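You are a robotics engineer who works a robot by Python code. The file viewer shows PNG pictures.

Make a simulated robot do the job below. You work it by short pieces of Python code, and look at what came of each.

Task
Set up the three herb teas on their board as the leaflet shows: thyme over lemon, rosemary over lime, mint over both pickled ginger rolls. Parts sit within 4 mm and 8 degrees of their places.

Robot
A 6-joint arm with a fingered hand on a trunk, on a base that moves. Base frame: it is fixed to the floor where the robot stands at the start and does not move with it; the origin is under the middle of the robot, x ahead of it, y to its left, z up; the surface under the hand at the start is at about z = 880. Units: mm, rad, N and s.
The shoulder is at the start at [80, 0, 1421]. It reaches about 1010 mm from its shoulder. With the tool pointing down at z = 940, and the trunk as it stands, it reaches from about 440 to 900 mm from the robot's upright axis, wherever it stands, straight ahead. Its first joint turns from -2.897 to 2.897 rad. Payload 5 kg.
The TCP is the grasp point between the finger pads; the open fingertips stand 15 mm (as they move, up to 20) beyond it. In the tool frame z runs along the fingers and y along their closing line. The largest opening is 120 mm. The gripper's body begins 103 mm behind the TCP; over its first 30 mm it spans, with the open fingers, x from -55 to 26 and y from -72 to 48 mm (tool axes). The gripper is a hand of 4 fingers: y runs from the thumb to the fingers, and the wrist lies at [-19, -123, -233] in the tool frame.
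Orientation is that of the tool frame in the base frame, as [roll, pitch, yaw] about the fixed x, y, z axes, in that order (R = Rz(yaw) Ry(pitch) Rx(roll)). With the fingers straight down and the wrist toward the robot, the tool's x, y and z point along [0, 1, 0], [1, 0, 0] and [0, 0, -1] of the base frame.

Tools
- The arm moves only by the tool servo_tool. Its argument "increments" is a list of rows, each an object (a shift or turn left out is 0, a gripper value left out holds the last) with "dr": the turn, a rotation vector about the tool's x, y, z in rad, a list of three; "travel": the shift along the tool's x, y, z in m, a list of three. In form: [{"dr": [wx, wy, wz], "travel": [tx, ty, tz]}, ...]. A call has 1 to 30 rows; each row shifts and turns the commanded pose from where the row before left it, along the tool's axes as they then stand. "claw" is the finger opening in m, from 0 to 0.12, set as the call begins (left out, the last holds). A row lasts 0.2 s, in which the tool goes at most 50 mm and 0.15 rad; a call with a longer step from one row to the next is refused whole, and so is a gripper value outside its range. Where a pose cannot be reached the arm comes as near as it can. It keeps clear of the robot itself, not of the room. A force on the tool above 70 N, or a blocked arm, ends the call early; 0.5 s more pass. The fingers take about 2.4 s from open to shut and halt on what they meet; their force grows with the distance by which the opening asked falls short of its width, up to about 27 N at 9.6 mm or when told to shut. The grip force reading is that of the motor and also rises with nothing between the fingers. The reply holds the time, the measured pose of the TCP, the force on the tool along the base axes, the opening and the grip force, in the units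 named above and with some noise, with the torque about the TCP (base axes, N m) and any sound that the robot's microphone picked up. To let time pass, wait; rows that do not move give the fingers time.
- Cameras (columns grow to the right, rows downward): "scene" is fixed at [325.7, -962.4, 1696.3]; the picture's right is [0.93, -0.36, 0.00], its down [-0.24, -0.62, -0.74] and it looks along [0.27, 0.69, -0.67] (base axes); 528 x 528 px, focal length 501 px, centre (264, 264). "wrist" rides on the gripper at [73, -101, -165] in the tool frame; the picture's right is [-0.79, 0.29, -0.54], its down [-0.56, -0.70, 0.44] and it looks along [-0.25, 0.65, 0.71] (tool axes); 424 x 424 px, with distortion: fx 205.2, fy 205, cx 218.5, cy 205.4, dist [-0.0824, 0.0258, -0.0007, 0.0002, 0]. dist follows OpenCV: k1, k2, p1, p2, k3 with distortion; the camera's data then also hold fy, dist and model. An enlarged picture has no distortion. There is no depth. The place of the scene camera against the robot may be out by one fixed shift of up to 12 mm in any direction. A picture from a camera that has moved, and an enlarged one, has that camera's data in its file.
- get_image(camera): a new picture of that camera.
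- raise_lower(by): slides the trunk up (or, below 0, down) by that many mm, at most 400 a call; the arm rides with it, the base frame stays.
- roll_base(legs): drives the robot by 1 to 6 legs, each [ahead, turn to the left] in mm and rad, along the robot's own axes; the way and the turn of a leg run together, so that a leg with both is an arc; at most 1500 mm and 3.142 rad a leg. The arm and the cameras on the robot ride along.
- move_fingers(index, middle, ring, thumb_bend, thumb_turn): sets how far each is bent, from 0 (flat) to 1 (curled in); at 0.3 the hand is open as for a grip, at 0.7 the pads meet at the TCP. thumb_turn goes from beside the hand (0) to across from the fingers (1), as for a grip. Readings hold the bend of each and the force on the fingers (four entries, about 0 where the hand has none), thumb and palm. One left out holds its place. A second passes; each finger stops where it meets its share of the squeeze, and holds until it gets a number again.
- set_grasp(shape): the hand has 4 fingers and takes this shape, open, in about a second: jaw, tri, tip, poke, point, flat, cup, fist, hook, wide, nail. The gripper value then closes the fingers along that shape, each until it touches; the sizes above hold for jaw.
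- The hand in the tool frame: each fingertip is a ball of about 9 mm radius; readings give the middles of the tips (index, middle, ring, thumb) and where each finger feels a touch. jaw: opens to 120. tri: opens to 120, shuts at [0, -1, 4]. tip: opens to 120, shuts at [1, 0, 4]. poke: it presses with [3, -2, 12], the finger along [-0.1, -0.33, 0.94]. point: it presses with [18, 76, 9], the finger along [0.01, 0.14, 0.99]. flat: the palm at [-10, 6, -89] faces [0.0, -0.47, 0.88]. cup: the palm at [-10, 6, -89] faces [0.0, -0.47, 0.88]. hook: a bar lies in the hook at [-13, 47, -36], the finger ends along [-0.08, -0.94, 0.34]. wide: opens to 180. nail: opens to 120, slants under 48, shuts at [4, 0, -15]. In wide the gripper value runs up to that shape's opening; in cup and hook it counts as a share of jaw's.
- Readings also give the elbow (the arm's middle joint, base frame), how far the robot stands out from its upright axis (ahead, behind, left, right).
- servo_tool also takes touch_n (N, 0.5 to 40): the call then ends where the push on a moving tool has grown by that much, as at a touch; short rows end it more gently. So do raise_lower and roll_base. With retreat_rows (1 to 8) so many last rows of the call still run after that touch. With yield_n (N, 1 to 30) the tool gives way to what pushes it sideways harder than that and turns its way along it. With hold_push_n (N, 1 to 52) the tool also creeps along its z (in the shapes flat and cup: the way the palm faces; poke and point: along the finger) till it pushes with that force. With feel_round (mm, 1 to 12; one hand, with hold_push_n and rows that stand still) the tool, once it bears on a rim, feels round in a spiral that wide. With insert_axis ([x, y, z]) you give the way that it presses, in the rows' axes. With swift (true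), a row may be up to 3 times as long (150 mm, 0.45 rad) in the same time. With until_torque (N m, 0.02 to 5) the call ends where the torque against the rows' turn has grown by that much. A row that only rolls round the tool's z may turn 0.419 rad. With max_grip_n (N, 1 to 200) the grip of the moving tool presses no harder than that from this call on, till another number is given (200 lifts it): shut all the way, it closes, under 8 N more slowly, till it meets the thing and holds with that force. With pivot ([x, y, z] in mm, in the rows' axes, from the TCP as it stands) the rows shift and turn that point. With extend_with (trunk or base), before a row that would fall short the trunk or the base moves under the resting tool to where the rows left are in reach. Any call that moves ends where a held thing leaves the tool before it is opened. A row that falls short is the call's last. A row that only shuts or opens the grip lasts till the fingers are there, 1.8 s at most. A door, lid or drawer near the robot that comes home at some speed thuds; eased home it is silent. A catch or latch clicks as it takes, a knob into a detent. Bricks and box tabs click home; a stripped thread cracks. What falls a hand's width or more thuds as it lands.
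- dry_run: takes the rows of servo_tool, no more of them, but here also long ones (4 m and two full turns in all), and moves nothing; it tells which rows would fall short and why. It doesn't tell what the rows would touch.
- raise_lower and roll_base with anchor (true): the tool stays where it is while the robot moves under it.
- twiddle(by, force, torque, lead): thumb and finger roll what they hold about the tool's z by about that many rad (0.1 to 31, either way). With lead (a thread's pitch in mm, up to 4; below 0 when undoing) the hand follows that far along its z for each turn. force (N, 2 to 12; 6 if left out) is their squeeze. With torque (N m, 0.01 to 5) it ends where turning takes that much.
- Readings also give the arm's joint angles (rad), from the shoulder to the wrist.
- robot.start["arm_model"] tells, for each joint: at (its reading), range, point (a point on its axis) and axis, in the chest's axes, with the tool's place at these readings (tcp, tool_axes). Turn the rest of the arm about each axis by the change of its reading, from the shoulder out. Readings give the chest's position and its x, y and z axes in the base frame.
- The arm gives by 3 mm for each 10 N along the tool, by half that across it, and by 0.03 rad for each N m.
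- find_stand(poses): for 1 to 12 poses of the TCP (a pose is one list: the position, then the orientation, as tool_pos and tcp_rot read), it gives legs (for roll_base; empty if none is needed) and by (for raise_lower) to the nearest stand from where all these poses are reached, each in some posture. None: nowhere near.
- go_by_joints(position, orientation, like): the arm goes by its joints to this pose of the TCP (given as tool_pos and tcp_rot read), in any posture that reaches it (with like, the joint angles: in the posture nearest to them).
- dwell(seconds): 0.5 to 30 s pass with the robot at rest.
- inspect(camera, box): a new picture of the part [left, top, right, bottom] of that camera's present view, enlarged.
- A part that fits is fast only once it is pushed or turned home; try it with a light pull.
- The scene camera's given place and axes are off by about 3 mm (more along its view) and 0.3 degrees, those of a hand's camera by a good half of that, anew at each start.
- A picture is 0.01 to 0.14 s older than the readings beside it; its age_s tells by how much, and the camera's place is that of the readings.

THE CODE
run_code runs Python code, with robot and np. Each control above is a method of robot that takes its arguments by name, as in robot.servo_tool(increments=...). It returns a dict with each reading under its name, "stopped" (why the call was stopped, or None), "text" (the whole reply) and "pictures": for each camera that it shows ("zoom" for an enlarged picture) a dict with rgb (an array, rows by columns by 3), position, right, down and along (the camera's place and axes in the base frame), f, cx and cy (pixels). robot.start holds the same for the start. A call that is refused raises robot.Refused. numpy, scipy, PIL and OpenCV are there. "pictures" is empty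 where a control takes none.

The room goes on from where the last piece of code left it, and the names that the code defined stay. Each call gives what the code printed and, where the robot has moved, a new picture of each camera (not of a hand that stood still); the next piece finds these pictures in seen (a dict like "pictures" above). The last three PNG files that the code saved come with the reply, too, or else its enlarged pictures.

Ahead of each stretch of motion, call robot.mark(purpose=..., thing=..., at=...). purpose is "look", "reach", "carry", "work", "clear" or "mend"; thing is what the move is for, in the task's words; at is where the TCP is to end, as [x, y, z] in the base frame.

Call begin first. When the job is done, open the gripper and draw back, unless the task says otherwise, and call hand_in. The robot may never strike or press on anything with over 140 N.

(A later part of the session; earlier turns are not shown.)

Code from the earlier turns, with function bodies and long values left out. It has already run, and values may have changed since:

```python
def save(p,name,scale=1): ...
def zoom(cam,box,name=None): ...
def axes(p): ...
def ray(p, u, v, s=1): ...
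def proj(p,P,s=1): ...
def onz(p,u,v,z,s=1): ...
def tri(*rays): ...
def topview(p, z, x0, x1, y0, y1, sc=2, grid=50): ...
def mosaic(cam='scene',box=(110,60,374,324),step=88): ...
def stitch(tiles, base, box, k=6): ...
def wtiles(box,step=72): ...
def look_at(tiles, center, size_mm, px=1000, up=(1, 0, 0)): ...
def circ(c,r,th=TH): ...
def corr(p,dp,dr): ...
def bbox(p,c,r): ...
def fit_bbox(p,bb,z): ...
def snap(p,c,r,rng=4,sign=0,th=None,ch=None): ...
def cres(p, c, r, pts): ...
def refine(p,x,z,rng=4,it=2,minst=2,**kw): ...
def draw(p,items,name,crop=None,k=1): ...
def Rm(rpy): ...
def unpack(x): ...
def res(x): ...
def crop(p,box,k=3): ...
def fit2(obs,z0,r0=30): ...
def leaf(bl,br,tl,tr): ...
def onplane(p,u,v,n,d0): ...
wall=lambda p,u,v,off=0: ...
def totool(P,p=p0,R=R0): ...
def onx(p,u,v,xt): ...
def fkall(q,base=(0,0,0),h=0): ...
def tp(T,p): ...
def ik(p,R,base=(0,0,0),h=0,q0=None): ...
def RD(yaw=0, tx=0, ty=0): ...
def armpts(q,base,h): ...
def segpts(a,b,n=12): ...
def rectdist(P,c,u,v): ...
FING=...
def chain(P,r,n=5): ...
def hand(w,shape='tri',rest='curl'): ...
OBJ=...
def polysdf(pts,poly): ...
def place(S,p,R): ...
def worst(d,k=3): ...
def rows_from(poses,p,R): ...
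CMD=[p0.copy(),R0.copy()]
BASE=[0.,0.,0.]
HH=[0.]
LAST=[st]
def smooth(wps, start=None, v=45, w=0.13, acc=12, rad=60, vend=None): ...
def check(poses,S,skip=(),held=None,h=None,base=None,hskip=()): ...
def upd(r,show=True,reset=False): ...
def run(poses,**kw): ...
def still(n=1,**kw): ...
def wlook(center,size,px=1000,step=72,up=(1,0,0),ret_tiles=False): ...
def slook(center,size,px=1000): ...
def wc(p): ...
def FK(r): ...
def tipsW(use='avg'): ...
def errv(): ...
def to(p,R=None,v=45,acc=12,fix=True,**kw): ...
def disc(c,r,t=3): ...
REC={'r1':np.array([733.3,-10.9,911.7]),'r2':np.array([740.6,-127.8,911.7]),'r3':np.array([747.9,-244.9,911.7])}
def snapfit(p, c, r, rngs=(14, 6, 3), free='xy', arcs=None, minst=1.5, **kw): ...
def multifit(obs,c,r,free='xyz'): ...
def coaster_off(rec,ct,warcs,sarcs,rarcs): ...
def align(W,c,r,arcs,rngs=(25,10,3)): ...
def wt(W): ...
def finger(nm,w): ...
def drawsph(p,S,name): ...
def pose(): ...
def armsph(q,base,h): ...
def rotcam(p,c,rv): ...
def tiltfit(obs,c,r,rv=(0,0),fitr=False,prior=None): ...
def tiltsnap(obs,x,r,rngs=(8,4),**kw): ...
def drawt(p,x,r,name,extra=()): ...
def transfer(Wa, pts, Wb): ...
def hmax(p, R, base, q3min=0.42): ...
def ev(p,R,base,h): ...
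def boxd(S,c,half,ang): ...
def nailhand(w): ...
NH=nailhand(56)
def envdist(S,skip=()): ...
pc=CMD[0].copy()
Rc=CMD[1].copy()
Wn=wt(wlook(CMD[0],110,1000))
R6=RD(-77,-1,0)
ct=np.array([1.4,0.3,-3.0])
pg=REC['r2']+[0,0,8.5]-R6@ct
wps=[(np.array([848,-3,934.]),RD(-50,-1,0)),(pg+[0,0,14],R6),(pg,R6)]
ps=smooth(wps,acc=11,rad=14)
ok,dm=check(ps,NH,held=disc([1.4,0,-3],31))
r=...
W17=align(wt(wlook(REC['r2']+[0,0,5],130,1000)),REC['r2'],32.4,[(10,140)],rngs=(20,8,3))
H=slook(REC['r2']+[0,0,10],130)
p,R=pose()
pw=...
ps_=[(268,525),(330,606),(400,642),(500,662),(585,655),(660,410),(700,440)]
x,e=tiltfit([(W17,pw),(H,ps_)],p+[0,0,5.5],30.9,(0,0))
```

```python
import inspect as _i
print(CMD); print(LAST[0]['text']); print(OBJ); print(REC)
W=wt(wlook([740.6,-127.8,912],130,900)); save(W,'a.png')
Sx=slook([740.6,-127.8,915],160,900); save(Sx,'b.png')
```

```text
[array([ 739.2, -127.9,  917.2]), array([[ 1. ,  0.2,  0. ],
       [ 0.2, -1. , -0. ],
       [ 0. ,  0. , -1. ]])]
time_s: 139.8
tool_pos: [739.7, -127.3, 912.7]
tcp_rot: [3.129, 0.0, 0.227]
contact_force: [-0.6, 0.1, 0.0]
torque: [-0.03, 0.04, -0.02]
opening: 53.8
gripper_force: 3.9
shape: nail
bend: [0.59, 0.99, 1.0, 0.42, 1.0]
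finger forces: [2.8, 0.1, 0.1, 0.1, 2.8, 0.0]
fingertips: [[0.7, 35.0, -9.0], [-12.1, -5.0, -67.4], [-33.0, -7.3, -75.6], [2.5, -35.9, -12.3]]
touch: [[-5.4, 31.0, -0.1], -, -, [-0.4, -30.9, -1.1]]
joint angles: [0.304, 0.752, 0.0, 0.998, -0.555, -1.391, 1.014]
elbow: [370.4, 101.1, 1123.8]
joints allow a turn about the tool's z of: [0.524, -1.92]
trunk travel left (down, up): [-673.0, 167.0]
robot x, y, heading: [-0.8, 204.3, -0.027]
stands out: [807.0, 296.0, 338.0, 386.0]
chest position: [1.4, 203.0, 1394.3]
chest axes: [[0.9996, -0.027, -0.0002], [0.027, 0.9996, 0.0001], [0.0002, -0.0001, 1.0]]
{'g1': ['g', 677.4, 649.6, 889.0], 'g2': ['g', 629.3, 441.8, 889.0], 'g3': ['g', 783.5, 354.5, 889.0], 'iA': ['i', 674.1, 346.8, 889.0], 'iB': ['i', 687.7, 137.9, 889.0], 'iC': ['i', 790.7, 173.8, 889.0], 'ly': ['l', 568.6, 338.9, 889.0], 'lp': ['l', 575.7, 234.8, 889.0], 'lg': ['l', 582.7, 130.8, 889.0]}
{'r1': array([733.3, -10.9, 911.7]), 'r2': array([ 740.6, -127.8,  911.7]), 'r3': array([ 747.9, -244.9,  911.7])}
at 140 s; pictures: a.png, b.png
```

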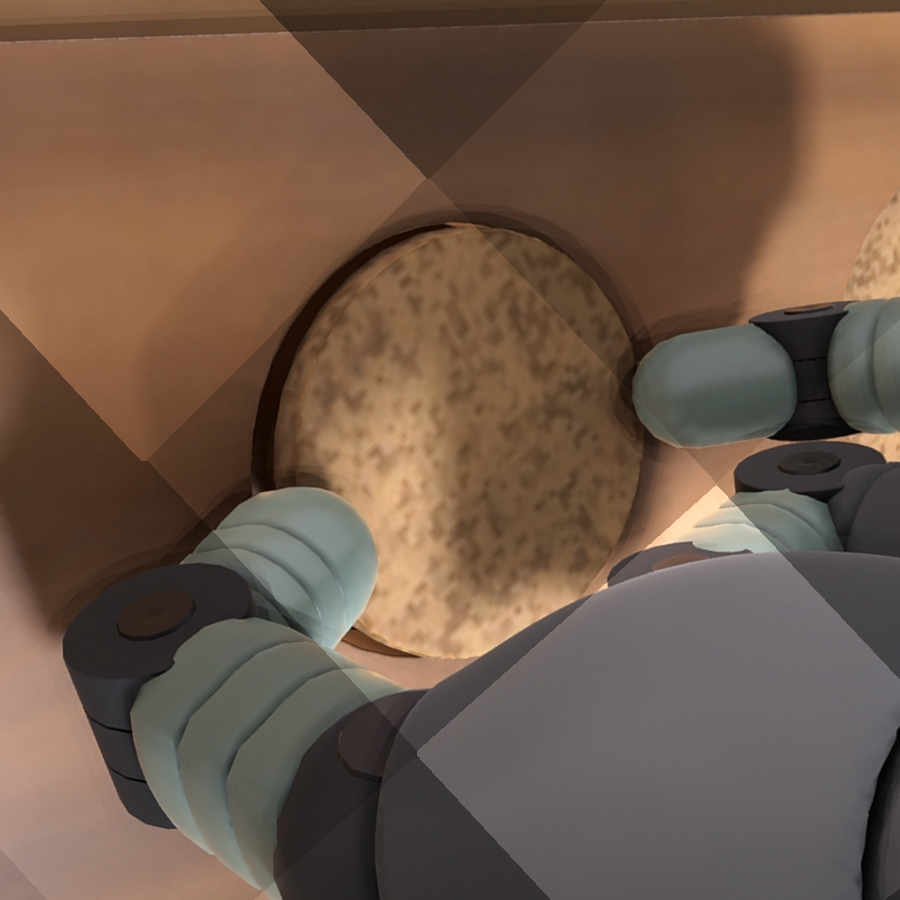

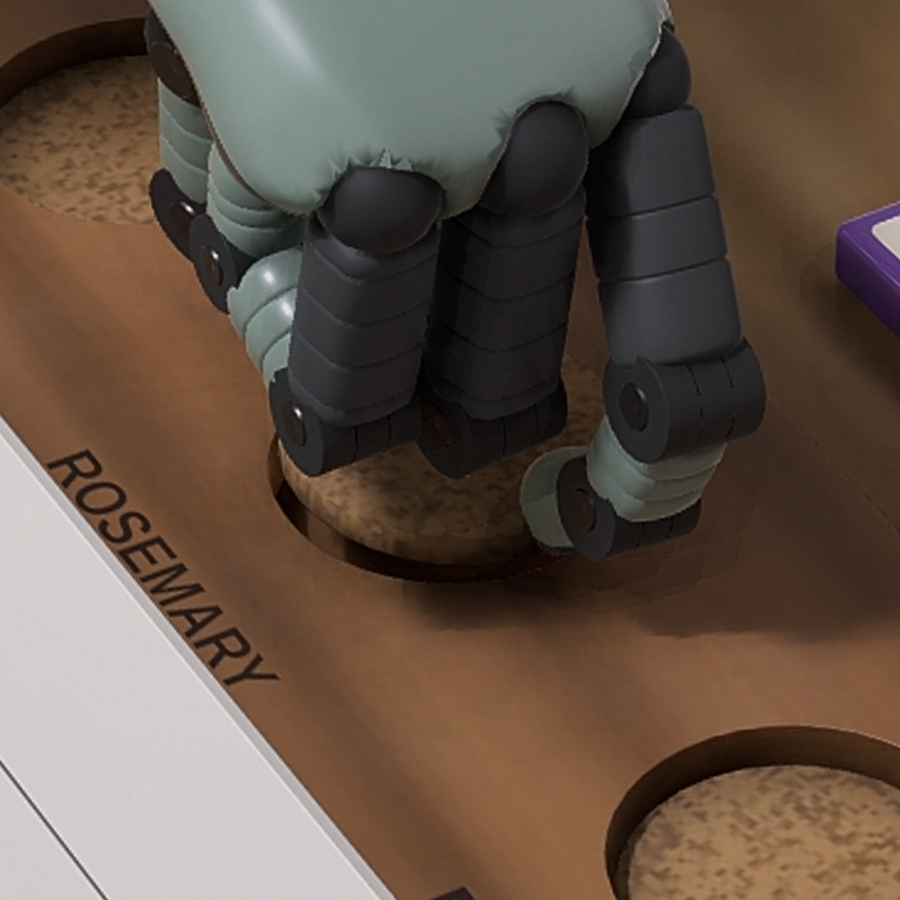

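```python
robot.mark(purpose='clear',thing='cork coaster in the ROSEMARY recess',at=[739,-127.5,916])
p=CMD[0].copy(); R=CMD[1].copy()
r=run([(p+[-0.5,0,0],R)]*2)
r=run([(p+[-0.5,0,0.7],R),(p+[-0.5,0,1.5],R),(p+[-0.5,0,2.2],R),(p+[-0.5,0,2.5],R)],claw=0.060)
W=wt(wlook([740.6,-127.8,912],130,900)); save(W,'a.png')
Sx=slook([740.6,-127.8,915],160,900); save(Sx,'b.png')
```

```text
stop: None | pos [ 739.6 -127.2  912.3] err [ 0.9  0.7 -4.9] rot err [0.27, 0.06, 0.01] F [0.3, 0.0, 0.9] open 53.8 grip 5.1 h -27 t 140.3
   tips [[0.7, 35.0, -9.0], [-12.1, -5.0, -67.4], [-33.0, -7.3, -75.6], [2.5, -35.9, -12.3]] ff [2.7, 0.1, 0.0, 0.0, 2.8, 0.0] {'touch': [[-5.3, 30.9, -0.3], None, None, [-0.1, -31.2, -1.2]], "joints allow a turn about the tool's z of": [0.524, -1.92]}
stop: None | pos [ 739.1 -128.5  915.7] err [ 0.4 -0.6 -4. ] rot err [0.27, 0.06, 0.01] F [0.2, -0.8, 1.3] open 59.5 grip 0.1 h -27 t 142.2
   tips [[0.3, 37.7, -4.9], [-12.5, -4.0, -55.7], [-33.1, -7.3, -66.4], [0.7, -41.0, -6.4]] ff [0.1, 0.1, 0.0, 0.0, 0.0, 0.0] {"joints allow a turn about the tool's z of": [0.524, -1.92]}
at 142 s; pictures: scene, wrist, a.png, b.png
```

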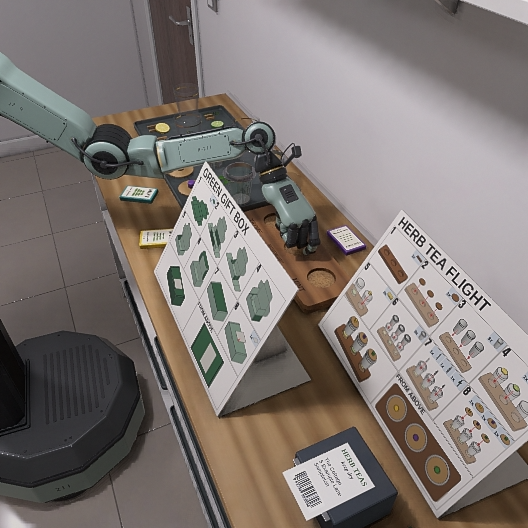

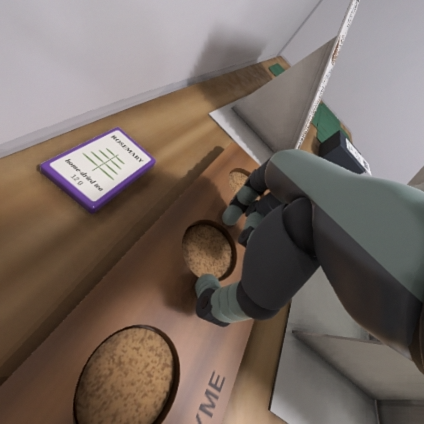

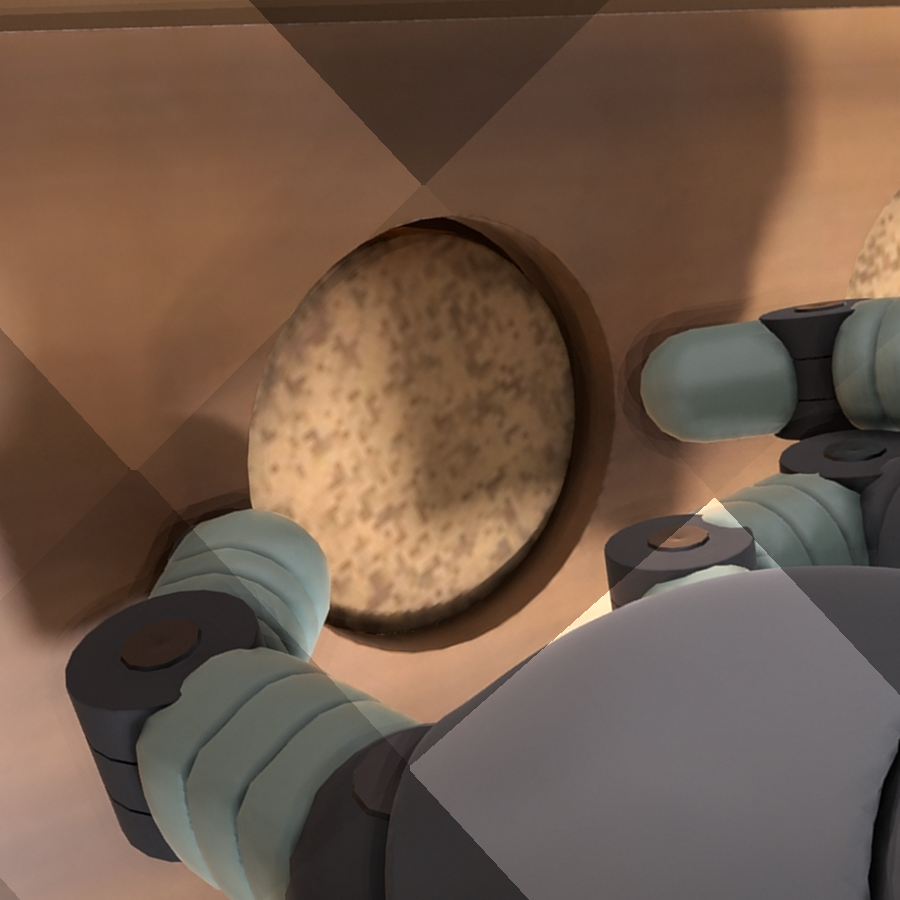

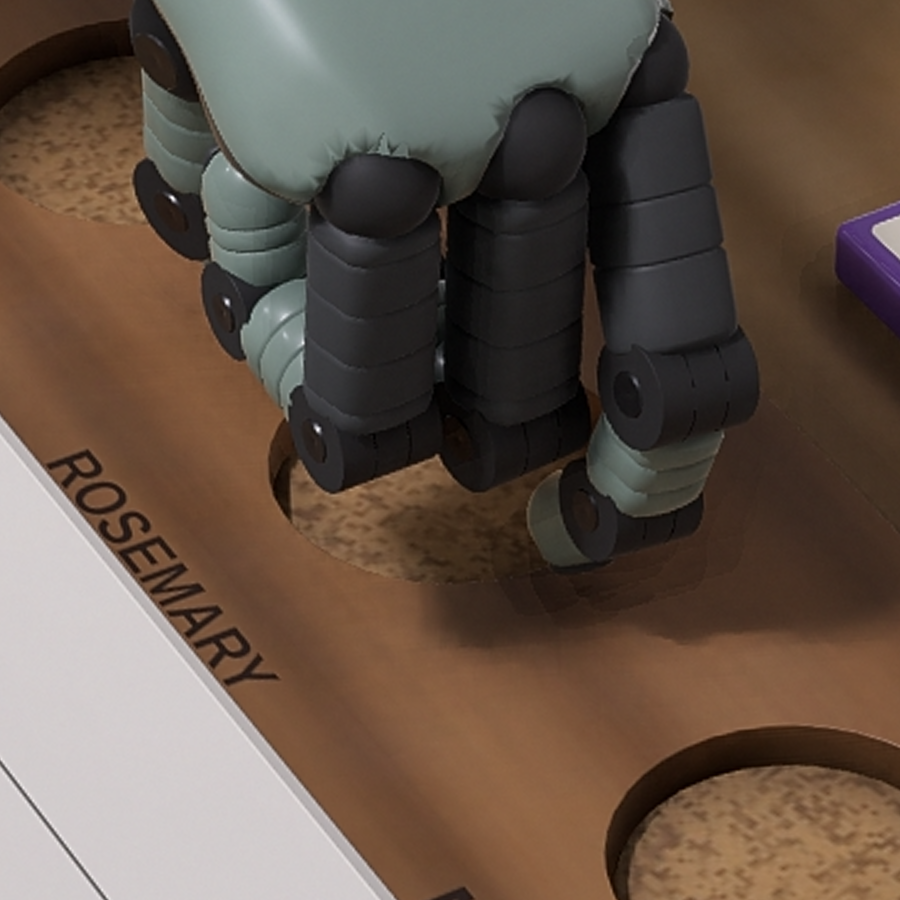

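```python
Wa=align(W,REC['r2'],32.4,arcs=[(-150,-10),(60,110)])
draw(Wa,[(REC['r2'],32.4),(REC['r2']+[0,0,-8],30.9)],'a.png')
draw(Sx,[(REC['r2'],32.4),(REC['r2']+[0,0,-8],30.9),(REC['r3'],32.4),(REC['r3']+[0,0,-8],30.9)],'b.png')
z=robot.inspect(camera='scene',box=[318,205,528,520])
save(z['pictures']['zoom'],'c.png')
```

```text
align [-0.4 -0.7  0. ] (91, 128, 0.44)
at 142 s; pictures: a.png, b.png, c.png
```

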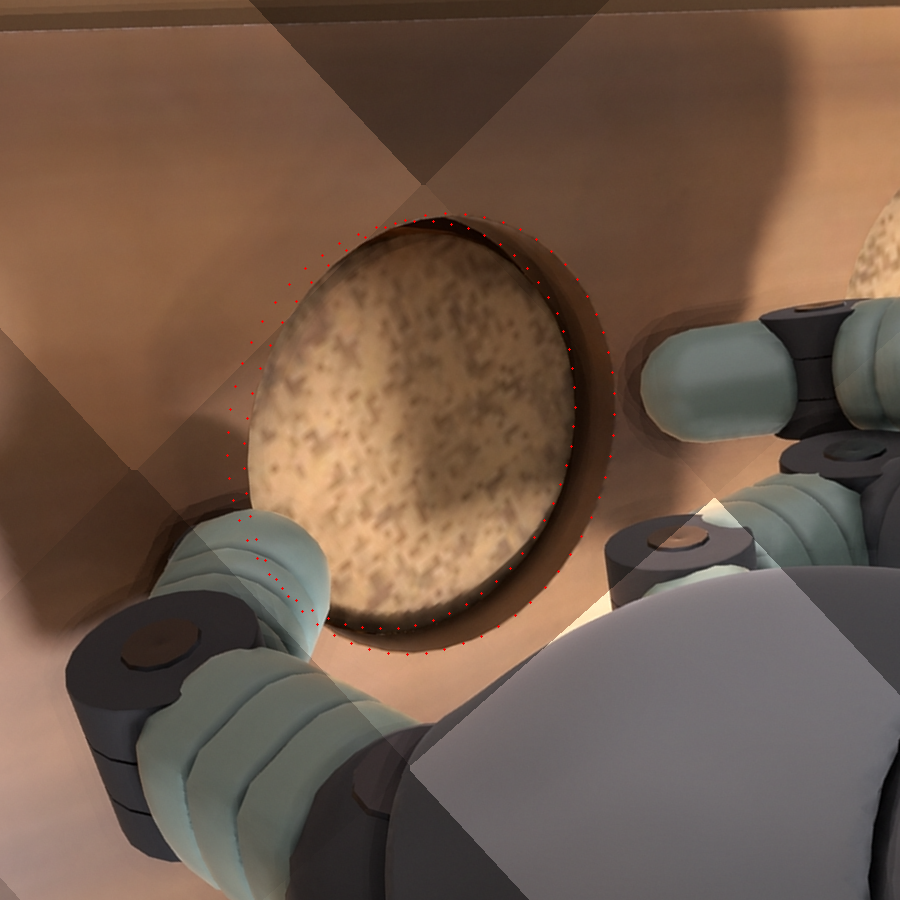

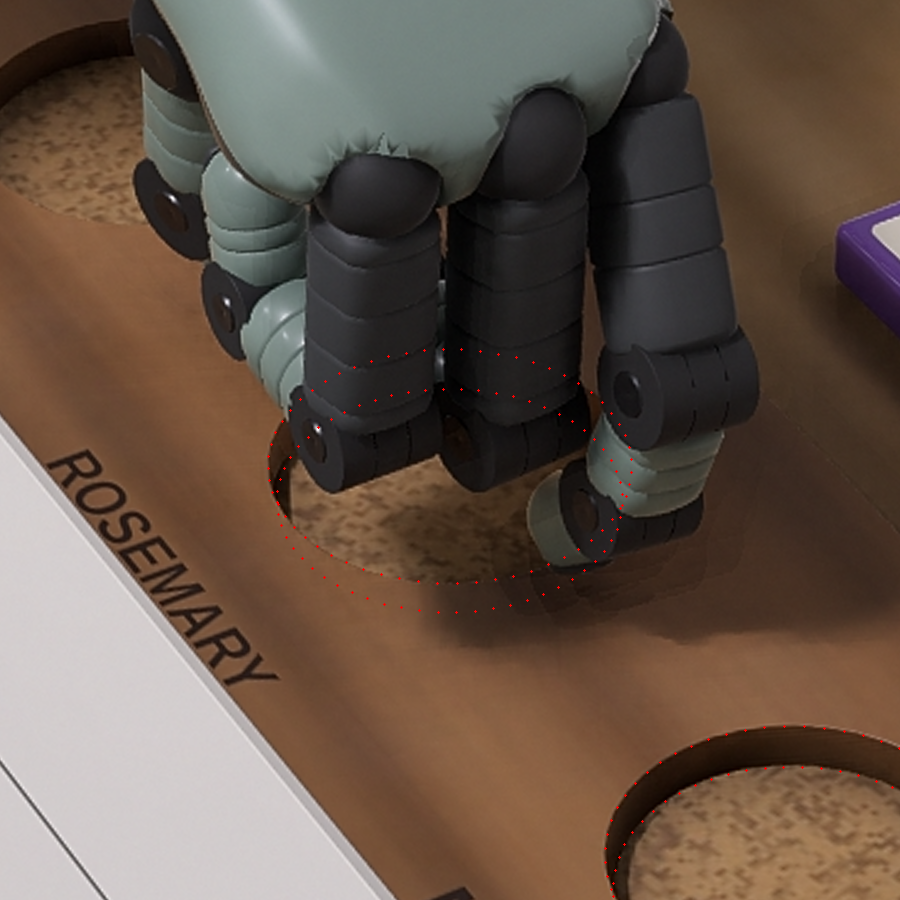

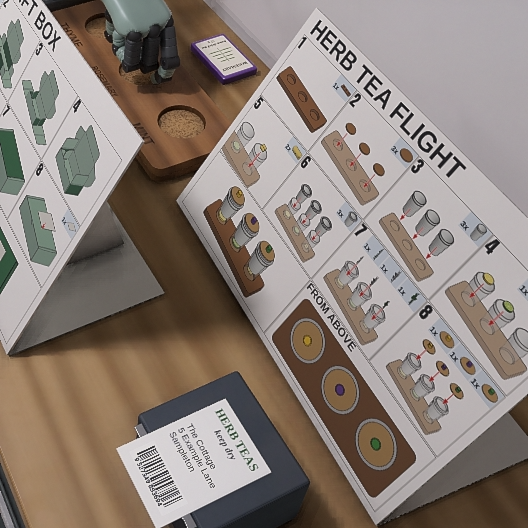

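```python
print(FING)
for g in ['g3','g2','g1']:
    c=np.array(OBJ[g][1:3])
    for yaw in [-90,-75,-60,-45,-30,-15,0,15,30,45]:
        R=RD(yaw); p=np.r_[c,988]
        d=envdist(place(hand(108,'tri'),p,R),(g,))
        print(g,yaw,ev(p,R,BASE,HH[0]),ev(p+[0,0,60],R,BASE,HH[0]),ev(p+[0,0,140],R,BASE,HH[0]),worst(d,2))
```

```text
{'index': (array([[ 13.,  30., -88.],
       [ 11.,  53., -44.],
       [  9.,  63., -15.],
       [  8.,  68.,   4.]]), [13, 12, 11, 9]), 'middle': (array([[-13.,  36., -95.],
       [-13.,  74., -50.],
       [-14.,  74., -18.],
       [-14.,  69.,   5.]]), [13, 13, 11, 9]), 'ring': (array([[-41.,  32., -97.],
       [-38.,  65., -52.],
       [-37.,  71., -20.],
       [-36.,  69.,  -1.]]), [13, 12, 11, 9]), 'thumb': (array([[   5. ,  -37. , -100. ],
       [   2. ,  -47. ,  -63. ],
       [   1. ,  -59.5,  -24. ],
       [   0. ,  -69. ,    2. ]]), [20, 15, 12, 9])}
g3 -90 X 0.41/-1.86/7 0.56/-2.01/7 [('wall', 8.0), ('iA', 45.9)]
g3 -75 0.72/-1.77/38 0.83/-1.88/38 0.90/-2.00/38 [('wall', 38.6), ('iA', 51.0)]
g3 -60 0.98/-1.71/72 1.07/-1.82/72 1.12/-1.93/72 [('iA', 46.5), ('iC', 64.0)]
g3 -45 1.16/-1.63/78 1.24/-1.74/78 1.29/-1.86/78 [('iA', 30.4), ('wall', 62.9)]
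g3 -30 1.29/-1.55/76 1.36/-1.66/76 1.41/-1.80/76 [('iA', 15.3), ('wall', 54.5)]
g3 -15 1.37/-1.48/75 1.44/-1.60/75 1.48/-1.75/75 [('iA', 4.1), ('wall', 43.4)]
g3 0 1.41/-1.43/77 1.47/-1.56/77 1.52/-1.72/77 [('iA', 0.6), ('wall', 36.5)]
g3 15 1.39/-1.41/70 1.46/-1.54/70 1.50/-1.70/70 [('iA', 1.3), ('wall', 34.5)]
g3 30 1.33/-1.42/62 1.40/-1.55/62 1.45/-1.70/62 [('iA', 8.5), ('wall', 37.4)]
g3 45 1.23/-1.46/57 1.30/-1.58/57 1.35/-1.72/57 [('iA', 22.0), ('wall', 45.2)]
g2 -90 X X X [('iA', -0.4), ('ly', 76.0)]
g2 -75 X X X [('iA', -3.9), ('g3', 80.5)]
g2 -60 X X X [('iA', -5.4), ('g3', 70.0)]
g2 -45 1.61/-1.93/227 X X [('iA', -5.1), ('g3', 63.3)]
g2 -30 1.72/-1.83/224 1.78/-1.95/224 X [('iA', 0.9), ('g3', 53.9)]
g2 -15 1.81/-1.74/224 1.87/-1.87/224 X [('iA', 14.1), ('g3', 52.0)]
g2 0 1.86/-1.67/226 1.92/-1.81/226 1.96/-1.99/226 [('iA', 30.3), ('g3', 58.1)]
g2 15 1.88/-1.63/219 1.94/-1.78/219 1.98/-1.97/219 [('iA', 40.8), ('g3', 70.7)]
g2 30 1.86/-1.62/211 1.92/-1.77/211 1.96/-1.96/211 [('iA', 46.5), ('g3', 79.1)]
g2 45 1.81/-1.65/205 1.87/-1.79/205 1.91/-1.97/205 [('iA', 49.2), ('ly', 77.0)]
g1 -90 X X X [('g2', 87.6), ('wall', 95.5)]
g1 -75 X X X [('g2', 92.6), ('wall', 126.2)]
g1 -60 X X X [('g2', 103.8), ('wall', 160.5)]
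g1 -45 0.52/-1.63/166 0.68/-1.76/166 0.77/-1.88/166 [('g2', 114.5), ('wall', 150.5)]
g1 -30 0.86/-1.60/163 0.96/-1.71/163 1.02/-1.83/163 [('g2', 117.8), ('wall', 142.1)]
g1 -15 1.06/-1.53/163 1.14/-1.64/163 1.19/-1.77/163 [('g2', 124.6), ('wall', 131.0)]
g1 0 1.19/-1.46/164 1.26/-1.58/164 1.31/-1.71/164 [('wall', 124.1), ('g2', 128.0)]
g1 15 1.26/-1.40/157 1.33/-1.52/157 1.37/-1.67/157 [('wall', 122.1), ('g2', 129.9)]
g1 30 1.28/-1.36/149 1.35/-1.49/149 1.39/-1.64/149 [('wall', 125.0), ('g2', 125.1)]
g1 45 1.24/-1.35/144 1.31/-1.48/144 1.36/-1.63/144 [('g2', 112.8), ('wall', 132.8)]
at 142 s; pictures: none, as the robot has not moved
```

```python
G3=np.array([783.5,354.5]); Rg=RD(-45)
ps=smooth([([739,-128,1050],RD(-70)),([*G3,1062],Rg)],rad=90)
ok,c=check(ps[2:],nailhand(110),skip=())
if ok and c>5:
    robot.mark(purpose='reach',thing='first glass',at=[*G3,990])
    run(ps[:2]); run(ps[2:],claw=0.11) if False else None
print(ok,c,len(ps))
```

```text
rows 16 ikerr 0.0 q3min 1.16 q5max 1.80 dq 0.16 [('arm-gift', 34.8), ('g3', 39.6), ('wall', 53.6), ('board', 57.2)]
stop: None | pos [ 737.1 -127.3  943.8] err [-1.7  0.6 -5.2] rot err [-0.07, -0.21, -0.19] F [-0.3, -0.3, -0.2] open 59.5 grip 0.1 h -27 t 143.1
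   tips [[0.3, 37.7, -4.9], [-12.5, -4.0, -55.7], [-33.1, -7.3, -66.4], [0.7, -41.0, -6.4]] ff [0.0, 0.0, 0.0, 0.0, 0.1, 0.0] {"joints allow a turn about the tool's z of": [0.524, -1.92]}
True 34.791287564460745 18
at 143 s; pictures: scene, wrist
```

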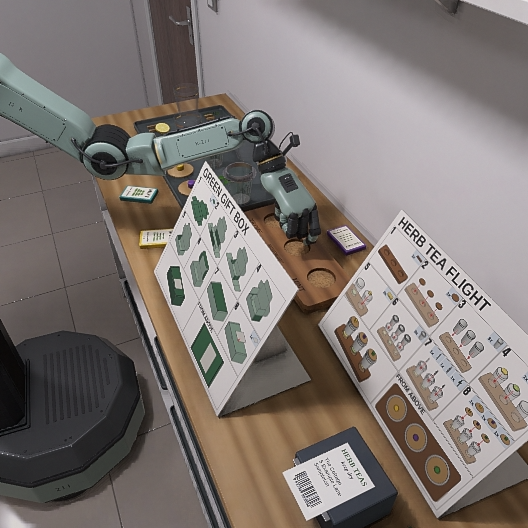

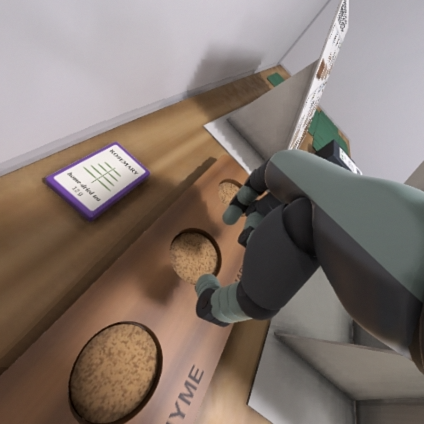

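```python
ps=smooth([([739,-128,1050],RD(-70)),([*G3,1062],Rg)],rad=90)
run(ps,claw=0.11)
upd(robot.set_grasp(shape='tri'))
W=wt(wlook([*G3,960],220,1000)); 
draw(W,[([*G3,1011],42),([*G3,996.5],41),([*G3,890],29)],'a.png')
```

```text
stop: None | pos [ 784.3  353.9 1060.3] err [ 0.8 -0.6 -1.7] rot err [-0.06, -0.06, -0.08] F [0.9, -0.5, -0.2] open 111.8 grip 0.0 h -27 t 146.8
   tips [[1.1, 63.8, 4.6], [-12.5, -4.0, -55.7], [-33.1, -7.3, -66.4], [-0.1, -65.2, 3.4]] ff [0.0, 0.1, 0.1, 0.0, 0.0, 0.0] {"joints allow a turn about the tool's z of": [0.698, -2.443]}
stop: None | pos [ 784.3  353.4 1059.9] err [ 0.8 -1.1 -2.1] rot err [0.1, -0.06, -0.08] F [0.4, -0.1, -0.8] open 110.9 grip 0.1 h -27 t 147.7
   tips [[10.3, 65.0, 5.0], [-11.7, 60.7, 5.2], [-33.1, -7.3, -66.4], [0.5, -69.8, 1.9]] ff [0.1, 0.0, 0.0, 0.0, 0.0, 0.1] {}
at 148 s; pictures: scene, wrist, a.png
```

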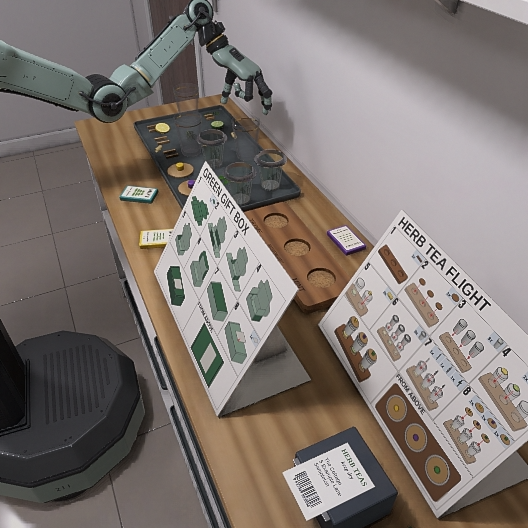

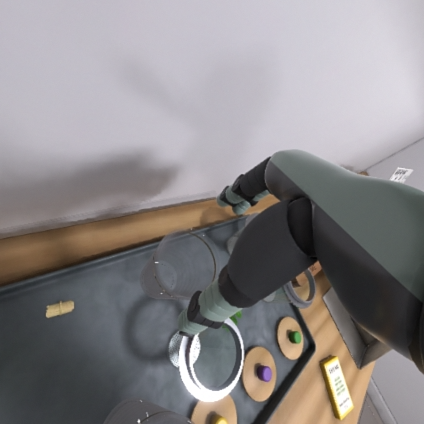

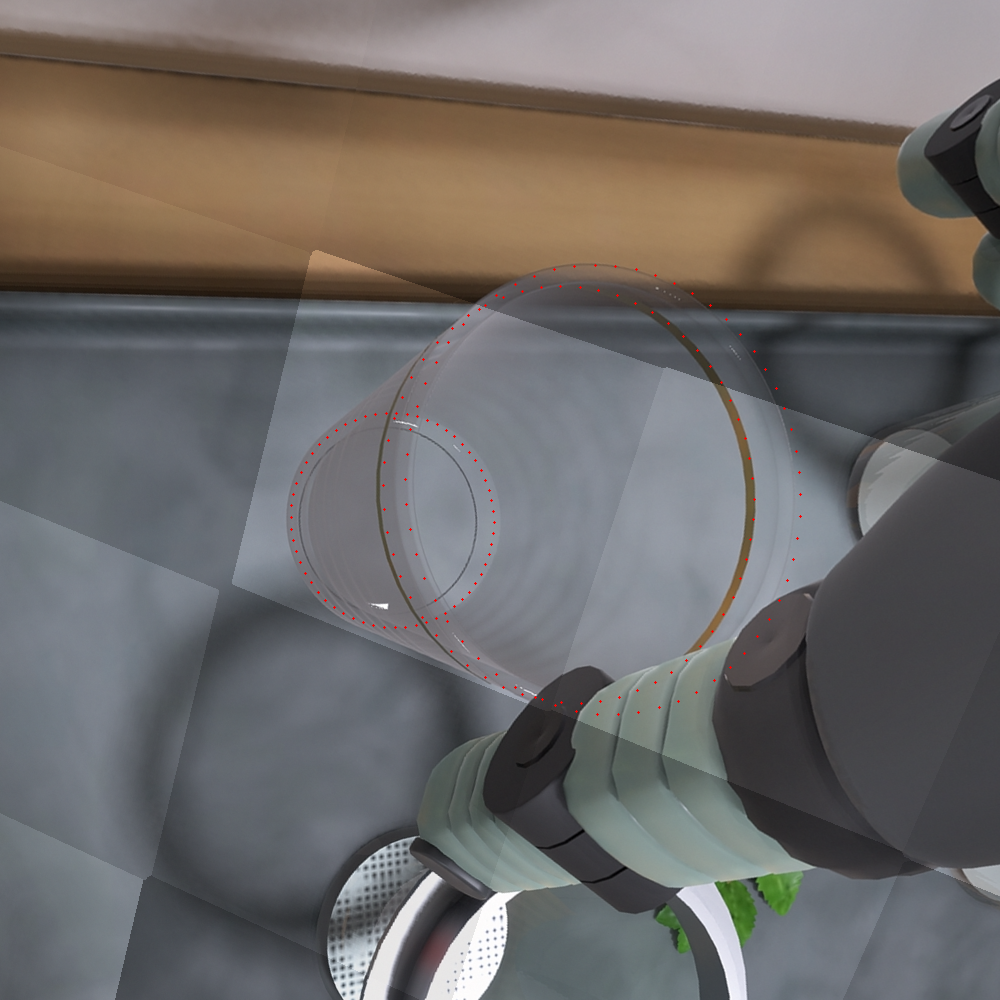

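```python
P=np.array([783.5,354.9,989.])
ps=smooth([(P-errv(),Rg)],v=30)
print(check(ps,hand(104,'tri'),skip=('g3',)))
run(ps,claw=0.104)
print(errv())
r=still(1,claw=0.06,max_grip_n=12)
r=still(2)
W=wt(wlook([*G3,960],220,1000)); 
draw(W,[([*G3,1009],42),([*G3,994.5],41),([*G3,888],29)],'a.png')
```

```text
rows 5 ikerr 0.0 q3min 1.17 q5max 1.75 dq 0.04 [('iA', 31.7), ('wall', 63.5), ('g2', 66.8), ('iC', 77.5)]
(np.True_, np.float64(31.69206756084202))
stop: None | pos [781.7 355.2 989.9] err [-1.  -0.8 -1.2] rot err [0.1, -0.06, -0.08] F [0.1, -0.5, 1.2] open 105.1 grip 0.0 h -27 t 149.4
   tips [[10.3, 60.5, 4.3], [-10.9, 61.3, 4.0], [-33.1, -7.3, -66.4], [0.0, -62.0, 4.0]] ff [0.0, 0.1, 0.0, 0.0, 0.0, 0.0] {"joints allow a turn about the tool's z of": [0.698, -2.269]}
[-1.  -0.8 -1.2]
stop: None | pos [781.6 355.5 990.2] err [-1.1 -0.5 -0.9] rot err [0.1, -0.06, -0.08] F [-0.5, 0.9, -0.1] open 73.3 grip 12.0 h -27 t 150.9
   tips [[11.4, 45.6, 4.8], [-11.1, 44.9, 5.5], [-32.8, -7.9, -70.9], [-0.4, -47.2, 4.3]] ff [5.6, 5.7, 0.0, 0.0, 11.5, 0.1] {'mean force': [-0.19, 0.16, 0.13], 'touch': [[9.7, 39.1, 4.2], [-9.2, 38.8, 3.1], None, [0.5, -40.6, 2.9]], "joints allow a turn about the tool's z of": [0.698, -2.269]}
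stop: None | pos [781.7 355.4 990.2] err [-1.  -0.6 -0.9] rot err [0.1, -0.06, -0.08] F [-0.1, 1.0, 1.1] open 72.9 grip 11.6 h -27 t 151.5
   tips [[11.4, 45.6, 4.8], [-11.1, 44.9, 5.5], [-32.5, -5.4, -76.0], [-0.4, -47.2, 4.3]] ff [5.8, 5.6, 0.0, 0.1, 11.6, 0.0] {'mean force': [-0.44, 0.21, 0.06], 'touch': [[11.1, 39.2, 3.7], [-9.2, 37.4, 3.9], None, [0.2, -40.1, 3.5]], "joints allow a turn about the tool's z of": [0.698, -2.269]}
at 152 s; pictures: scene, wrist, a.png
```

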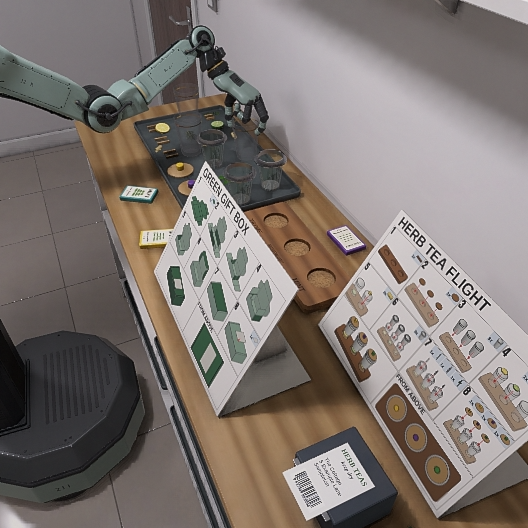

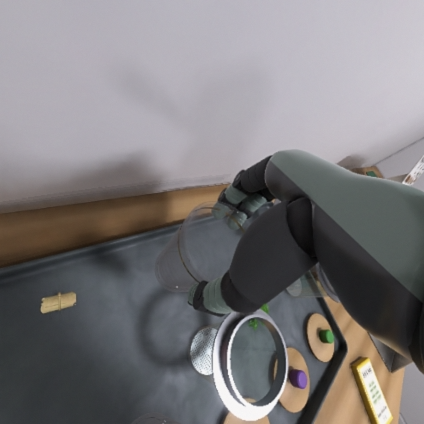

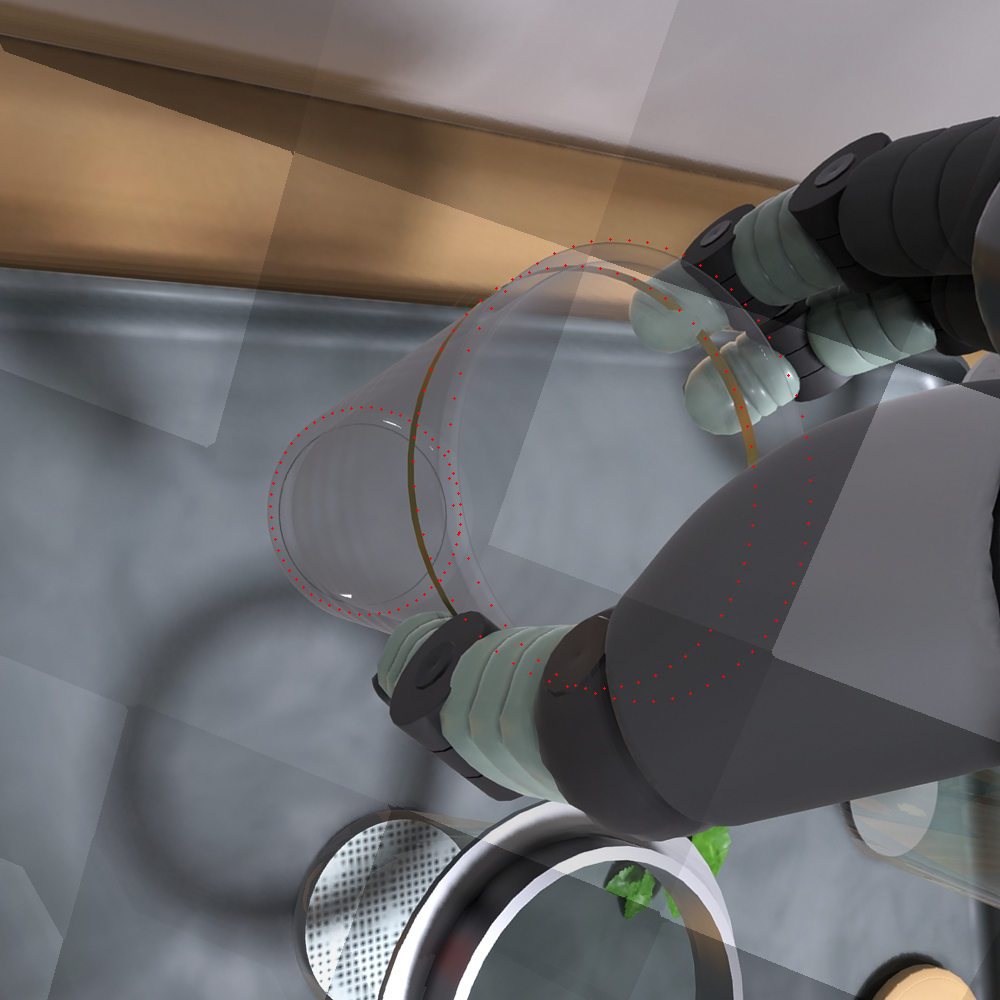

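```python
def glassS(zb):
    S=[[0,0,z,42-(z-(zb-121.5))*13/121.5] for z in np.arange(zb-85,zb-28,8)]
    for zz,rr in ((zb-5,24),(zb-15,25.5),(zb-116,37)):
        S+=[[rr*np.cos(a),rr*np.sin(a),zz,5] for a in np.arange(0,6.28,0.35)]
    S+=[[0,0,zb-5,5]]
    return np.array(S)
GL=glassS(103)
del OBJ['g3']
R3=RD(-5); T=np.r_[REC['r3'][:2],1026]
ps=smooth([([*CMD[0][:2],1115],RD(-45)),([*T[:2],1115],R3),(T+[0,0,2],R3)],rad=60,v=42,acc=10)
ok,c=check(ps,hand(74,'tri'),held=GL)
if ok and c>5:
    robot.mark(purpose='carry',thing='glass to the MINT recess',at=[*T[:2],1005])
    run(ps)
    W=wt(wlook([*T[:2],950],200,1000)); 
    p,R=W['tool']
    draw(W,[(REC['r3']-[0,0,2],32.4),(p+R@[0,0,103],29),(p+R@[0,0,-4],41)],'a.png')
    Sx=slook([*T[:2],960],200,900); draw(Sx,[(REC['r3'],32.4),(p+R@[0,0,101],29),(p+R@[0,0,-6],41)],'b.png')
```

```text
Traceback (most recent call last):
  File "code19", line 31, in check
    for k,v in envdist(SS,sk).items(): d[tag+k]=min(v,d.get(tag+k,1e9))
               ~~~~~~~^^^^^^^
  File "code81", line 11, in envdist
    out=_env2(S,skip); out['trayedge']=boxd(S,np.array([690,84,893]),np.array([162,5,14]),3.57); return out
  File "code76", line 7, in envdist
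    out=_env(S,skip)
  File "code17", line 17, in envdist
    out['gift']=(rectdist(P,*GL)-r).min(); out['herb']=(rectdist(P,*HL)-r).min()
                 ~~~~~~~~^^^^^^^
TypeError: rectdist() takes 4 positional arguments but 64 were given
at 152 s; pictures: none, as the robot has not moved
```

```python
import linecache
GLS=GL.copy()
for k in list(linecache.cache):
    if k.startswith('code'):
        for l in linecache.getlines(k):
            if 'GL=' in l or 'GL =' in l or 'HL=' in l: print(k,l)
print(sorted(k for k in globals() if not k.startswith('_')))
```

```text
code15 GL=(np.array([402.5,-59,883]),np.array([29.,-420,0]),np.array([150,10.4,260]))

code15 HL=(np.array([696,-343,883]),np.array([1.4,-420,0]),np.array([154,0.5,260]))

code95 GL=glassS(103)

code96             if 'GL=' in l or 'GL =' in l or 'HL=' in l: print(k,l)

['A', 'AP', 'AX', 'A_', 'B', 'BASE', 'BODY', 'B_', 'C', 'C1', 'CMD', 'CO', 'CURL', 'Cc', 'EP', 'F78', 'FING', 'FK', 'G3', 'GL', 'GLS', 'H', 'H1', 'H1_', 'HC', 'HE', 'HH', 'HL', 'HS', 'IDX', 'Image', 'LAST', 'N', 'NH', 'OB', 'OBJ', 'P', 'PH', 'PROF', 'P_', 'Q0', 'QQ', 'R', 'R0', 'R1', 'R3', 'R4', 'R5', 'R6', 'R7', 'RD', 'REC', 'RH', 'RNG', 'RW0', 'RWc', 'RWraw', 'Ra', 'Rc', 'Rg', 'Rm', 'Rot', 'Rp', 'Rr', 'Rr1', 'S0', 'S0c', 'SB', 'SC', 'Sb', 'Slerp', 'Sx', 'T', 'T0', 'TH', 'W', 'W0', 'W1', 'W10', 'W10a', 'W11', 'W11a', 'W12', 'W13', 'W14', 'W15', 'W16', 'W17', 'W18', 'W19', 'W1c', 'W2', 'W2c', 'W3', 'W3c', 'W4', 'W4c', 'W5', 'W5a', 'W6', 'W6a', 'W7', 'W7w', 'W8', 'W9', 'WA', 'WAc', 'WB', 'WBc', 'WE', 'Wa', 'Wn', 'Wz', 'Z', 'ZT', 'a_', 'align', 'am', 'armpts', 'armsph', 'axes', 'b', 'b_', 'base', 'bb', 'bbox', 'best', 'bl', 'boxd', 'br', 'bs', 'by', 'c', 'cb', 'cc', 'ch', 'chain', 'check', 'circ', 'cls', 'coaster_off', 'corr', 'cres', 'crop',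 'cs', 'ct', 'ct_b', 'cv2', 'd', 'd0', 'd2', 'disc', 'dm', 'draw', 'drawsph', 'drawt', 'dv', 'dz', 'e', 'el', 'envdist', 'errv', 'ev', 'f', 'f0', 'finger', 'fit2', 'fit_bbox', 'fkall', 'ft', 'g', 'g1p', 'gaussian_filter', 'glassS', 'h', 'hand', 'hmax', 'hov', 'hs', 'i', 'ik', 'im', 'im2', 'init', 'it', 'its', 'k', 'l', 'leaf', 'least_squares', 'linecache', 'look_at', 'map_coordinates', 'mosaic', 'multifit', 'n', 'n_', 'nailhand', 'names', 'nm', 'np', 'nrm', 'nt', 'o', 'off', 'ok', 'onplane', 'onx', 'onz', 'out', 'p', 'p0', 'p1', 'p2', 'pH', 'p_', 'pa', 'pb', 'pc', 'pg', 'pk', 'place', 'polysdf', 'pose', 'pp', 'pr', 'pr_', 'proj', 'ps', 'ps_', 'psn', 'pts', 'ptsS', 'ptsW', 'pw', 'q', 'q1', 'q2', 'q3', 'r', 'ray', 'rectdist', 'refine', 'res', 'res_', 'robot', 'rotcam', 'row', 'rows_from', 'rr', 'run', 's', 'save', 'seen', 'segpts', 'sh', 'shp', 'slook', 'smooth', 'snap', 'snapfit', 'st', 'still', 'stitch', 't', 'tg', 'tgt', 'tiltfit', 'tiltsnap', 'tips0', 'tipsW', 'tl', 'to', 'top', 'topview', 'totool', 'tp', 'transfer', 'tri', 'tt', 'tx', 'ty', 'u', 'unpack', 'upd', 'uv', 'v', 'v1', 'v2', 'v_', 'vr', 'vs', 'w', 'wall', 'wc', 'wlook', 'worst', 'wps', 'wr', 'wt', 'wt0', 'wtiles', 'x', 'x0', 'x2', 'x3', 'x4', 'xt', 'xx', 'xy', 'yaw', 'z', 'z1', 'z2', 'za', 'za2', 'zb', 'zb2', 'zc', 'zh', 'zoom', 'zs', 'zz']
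at 152 s; pictures: none, as the robot has not moved
```

```python
GL=(np.array([402.5,-59,883]),np.array([29.,-420,0]),np.array([150,10.4,260]))
Rr3=RD(-5); T=np.r_[REC['r3'][:2],1026]
ps=smooth([([*CMD[0][:2],1115],RD(-45)),([*T[:2],1115],Rr3),(T+[0,0,2],Rr3)],rad=60,v=42,acc=10)
ok,c=check(ps,hand(74,'tri'),held=GLS)
if ok and c>5:
    robot.mark(purpose='carry',thing='glass to the MINT recess',at=[*T[:2],1005])
    run(ps)
    W=wt(wlook([*T[:2],950],200,1000)); 
    p,R=W['tool']
    draw(W,[(REC['r3']-[0,0,2],32.4),(p+R@[0,0,103],29),(p+R@[0,0,-4],41)],'a.png')
    Sx=slook([*T[:2],960],200,900); draw(Sx,[(REC['r3'],32.4),(p+R@[0,0,101],29),(p+R@[0,0,-6],41)],'b.png')
```

```text
rows 24 ikerr 0.0 q3min 0.78 q5max 1.84 dq 0.15 [('held-board', 10.2), ('held-iC', 23.4), ('held-iA', 26.1), ('held-iB', 34.1)]
stop: None | pos [ 746.3 -245.7 1022.6] err [-1.6 -0.8 -5.4] rot err [0.1, -0.22, -0.03] F [-0.1, -0.7, -2.5] open 72.8 grip 12.1 h -27 t 157.4
   tips [[11.4, 45.6, 4.8], [-11.1, 44.9, 5.5], [-32.9, -5.1, -77.9], [0.2, -46.5, 3.2]] ff [5.7, 5.4, 0.0, 0.1, 11.2, 0.0] {'touch': [[10.5, 39.7, 4.3], [-8.5, 39.3, 3.9], None, [-0.8, -40.5, 2.7]], "joints allow a turn about the tool's z of": [1.571, -0.175]}
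at 157 s; pictures: scene, wrist, a.png, b.png
```

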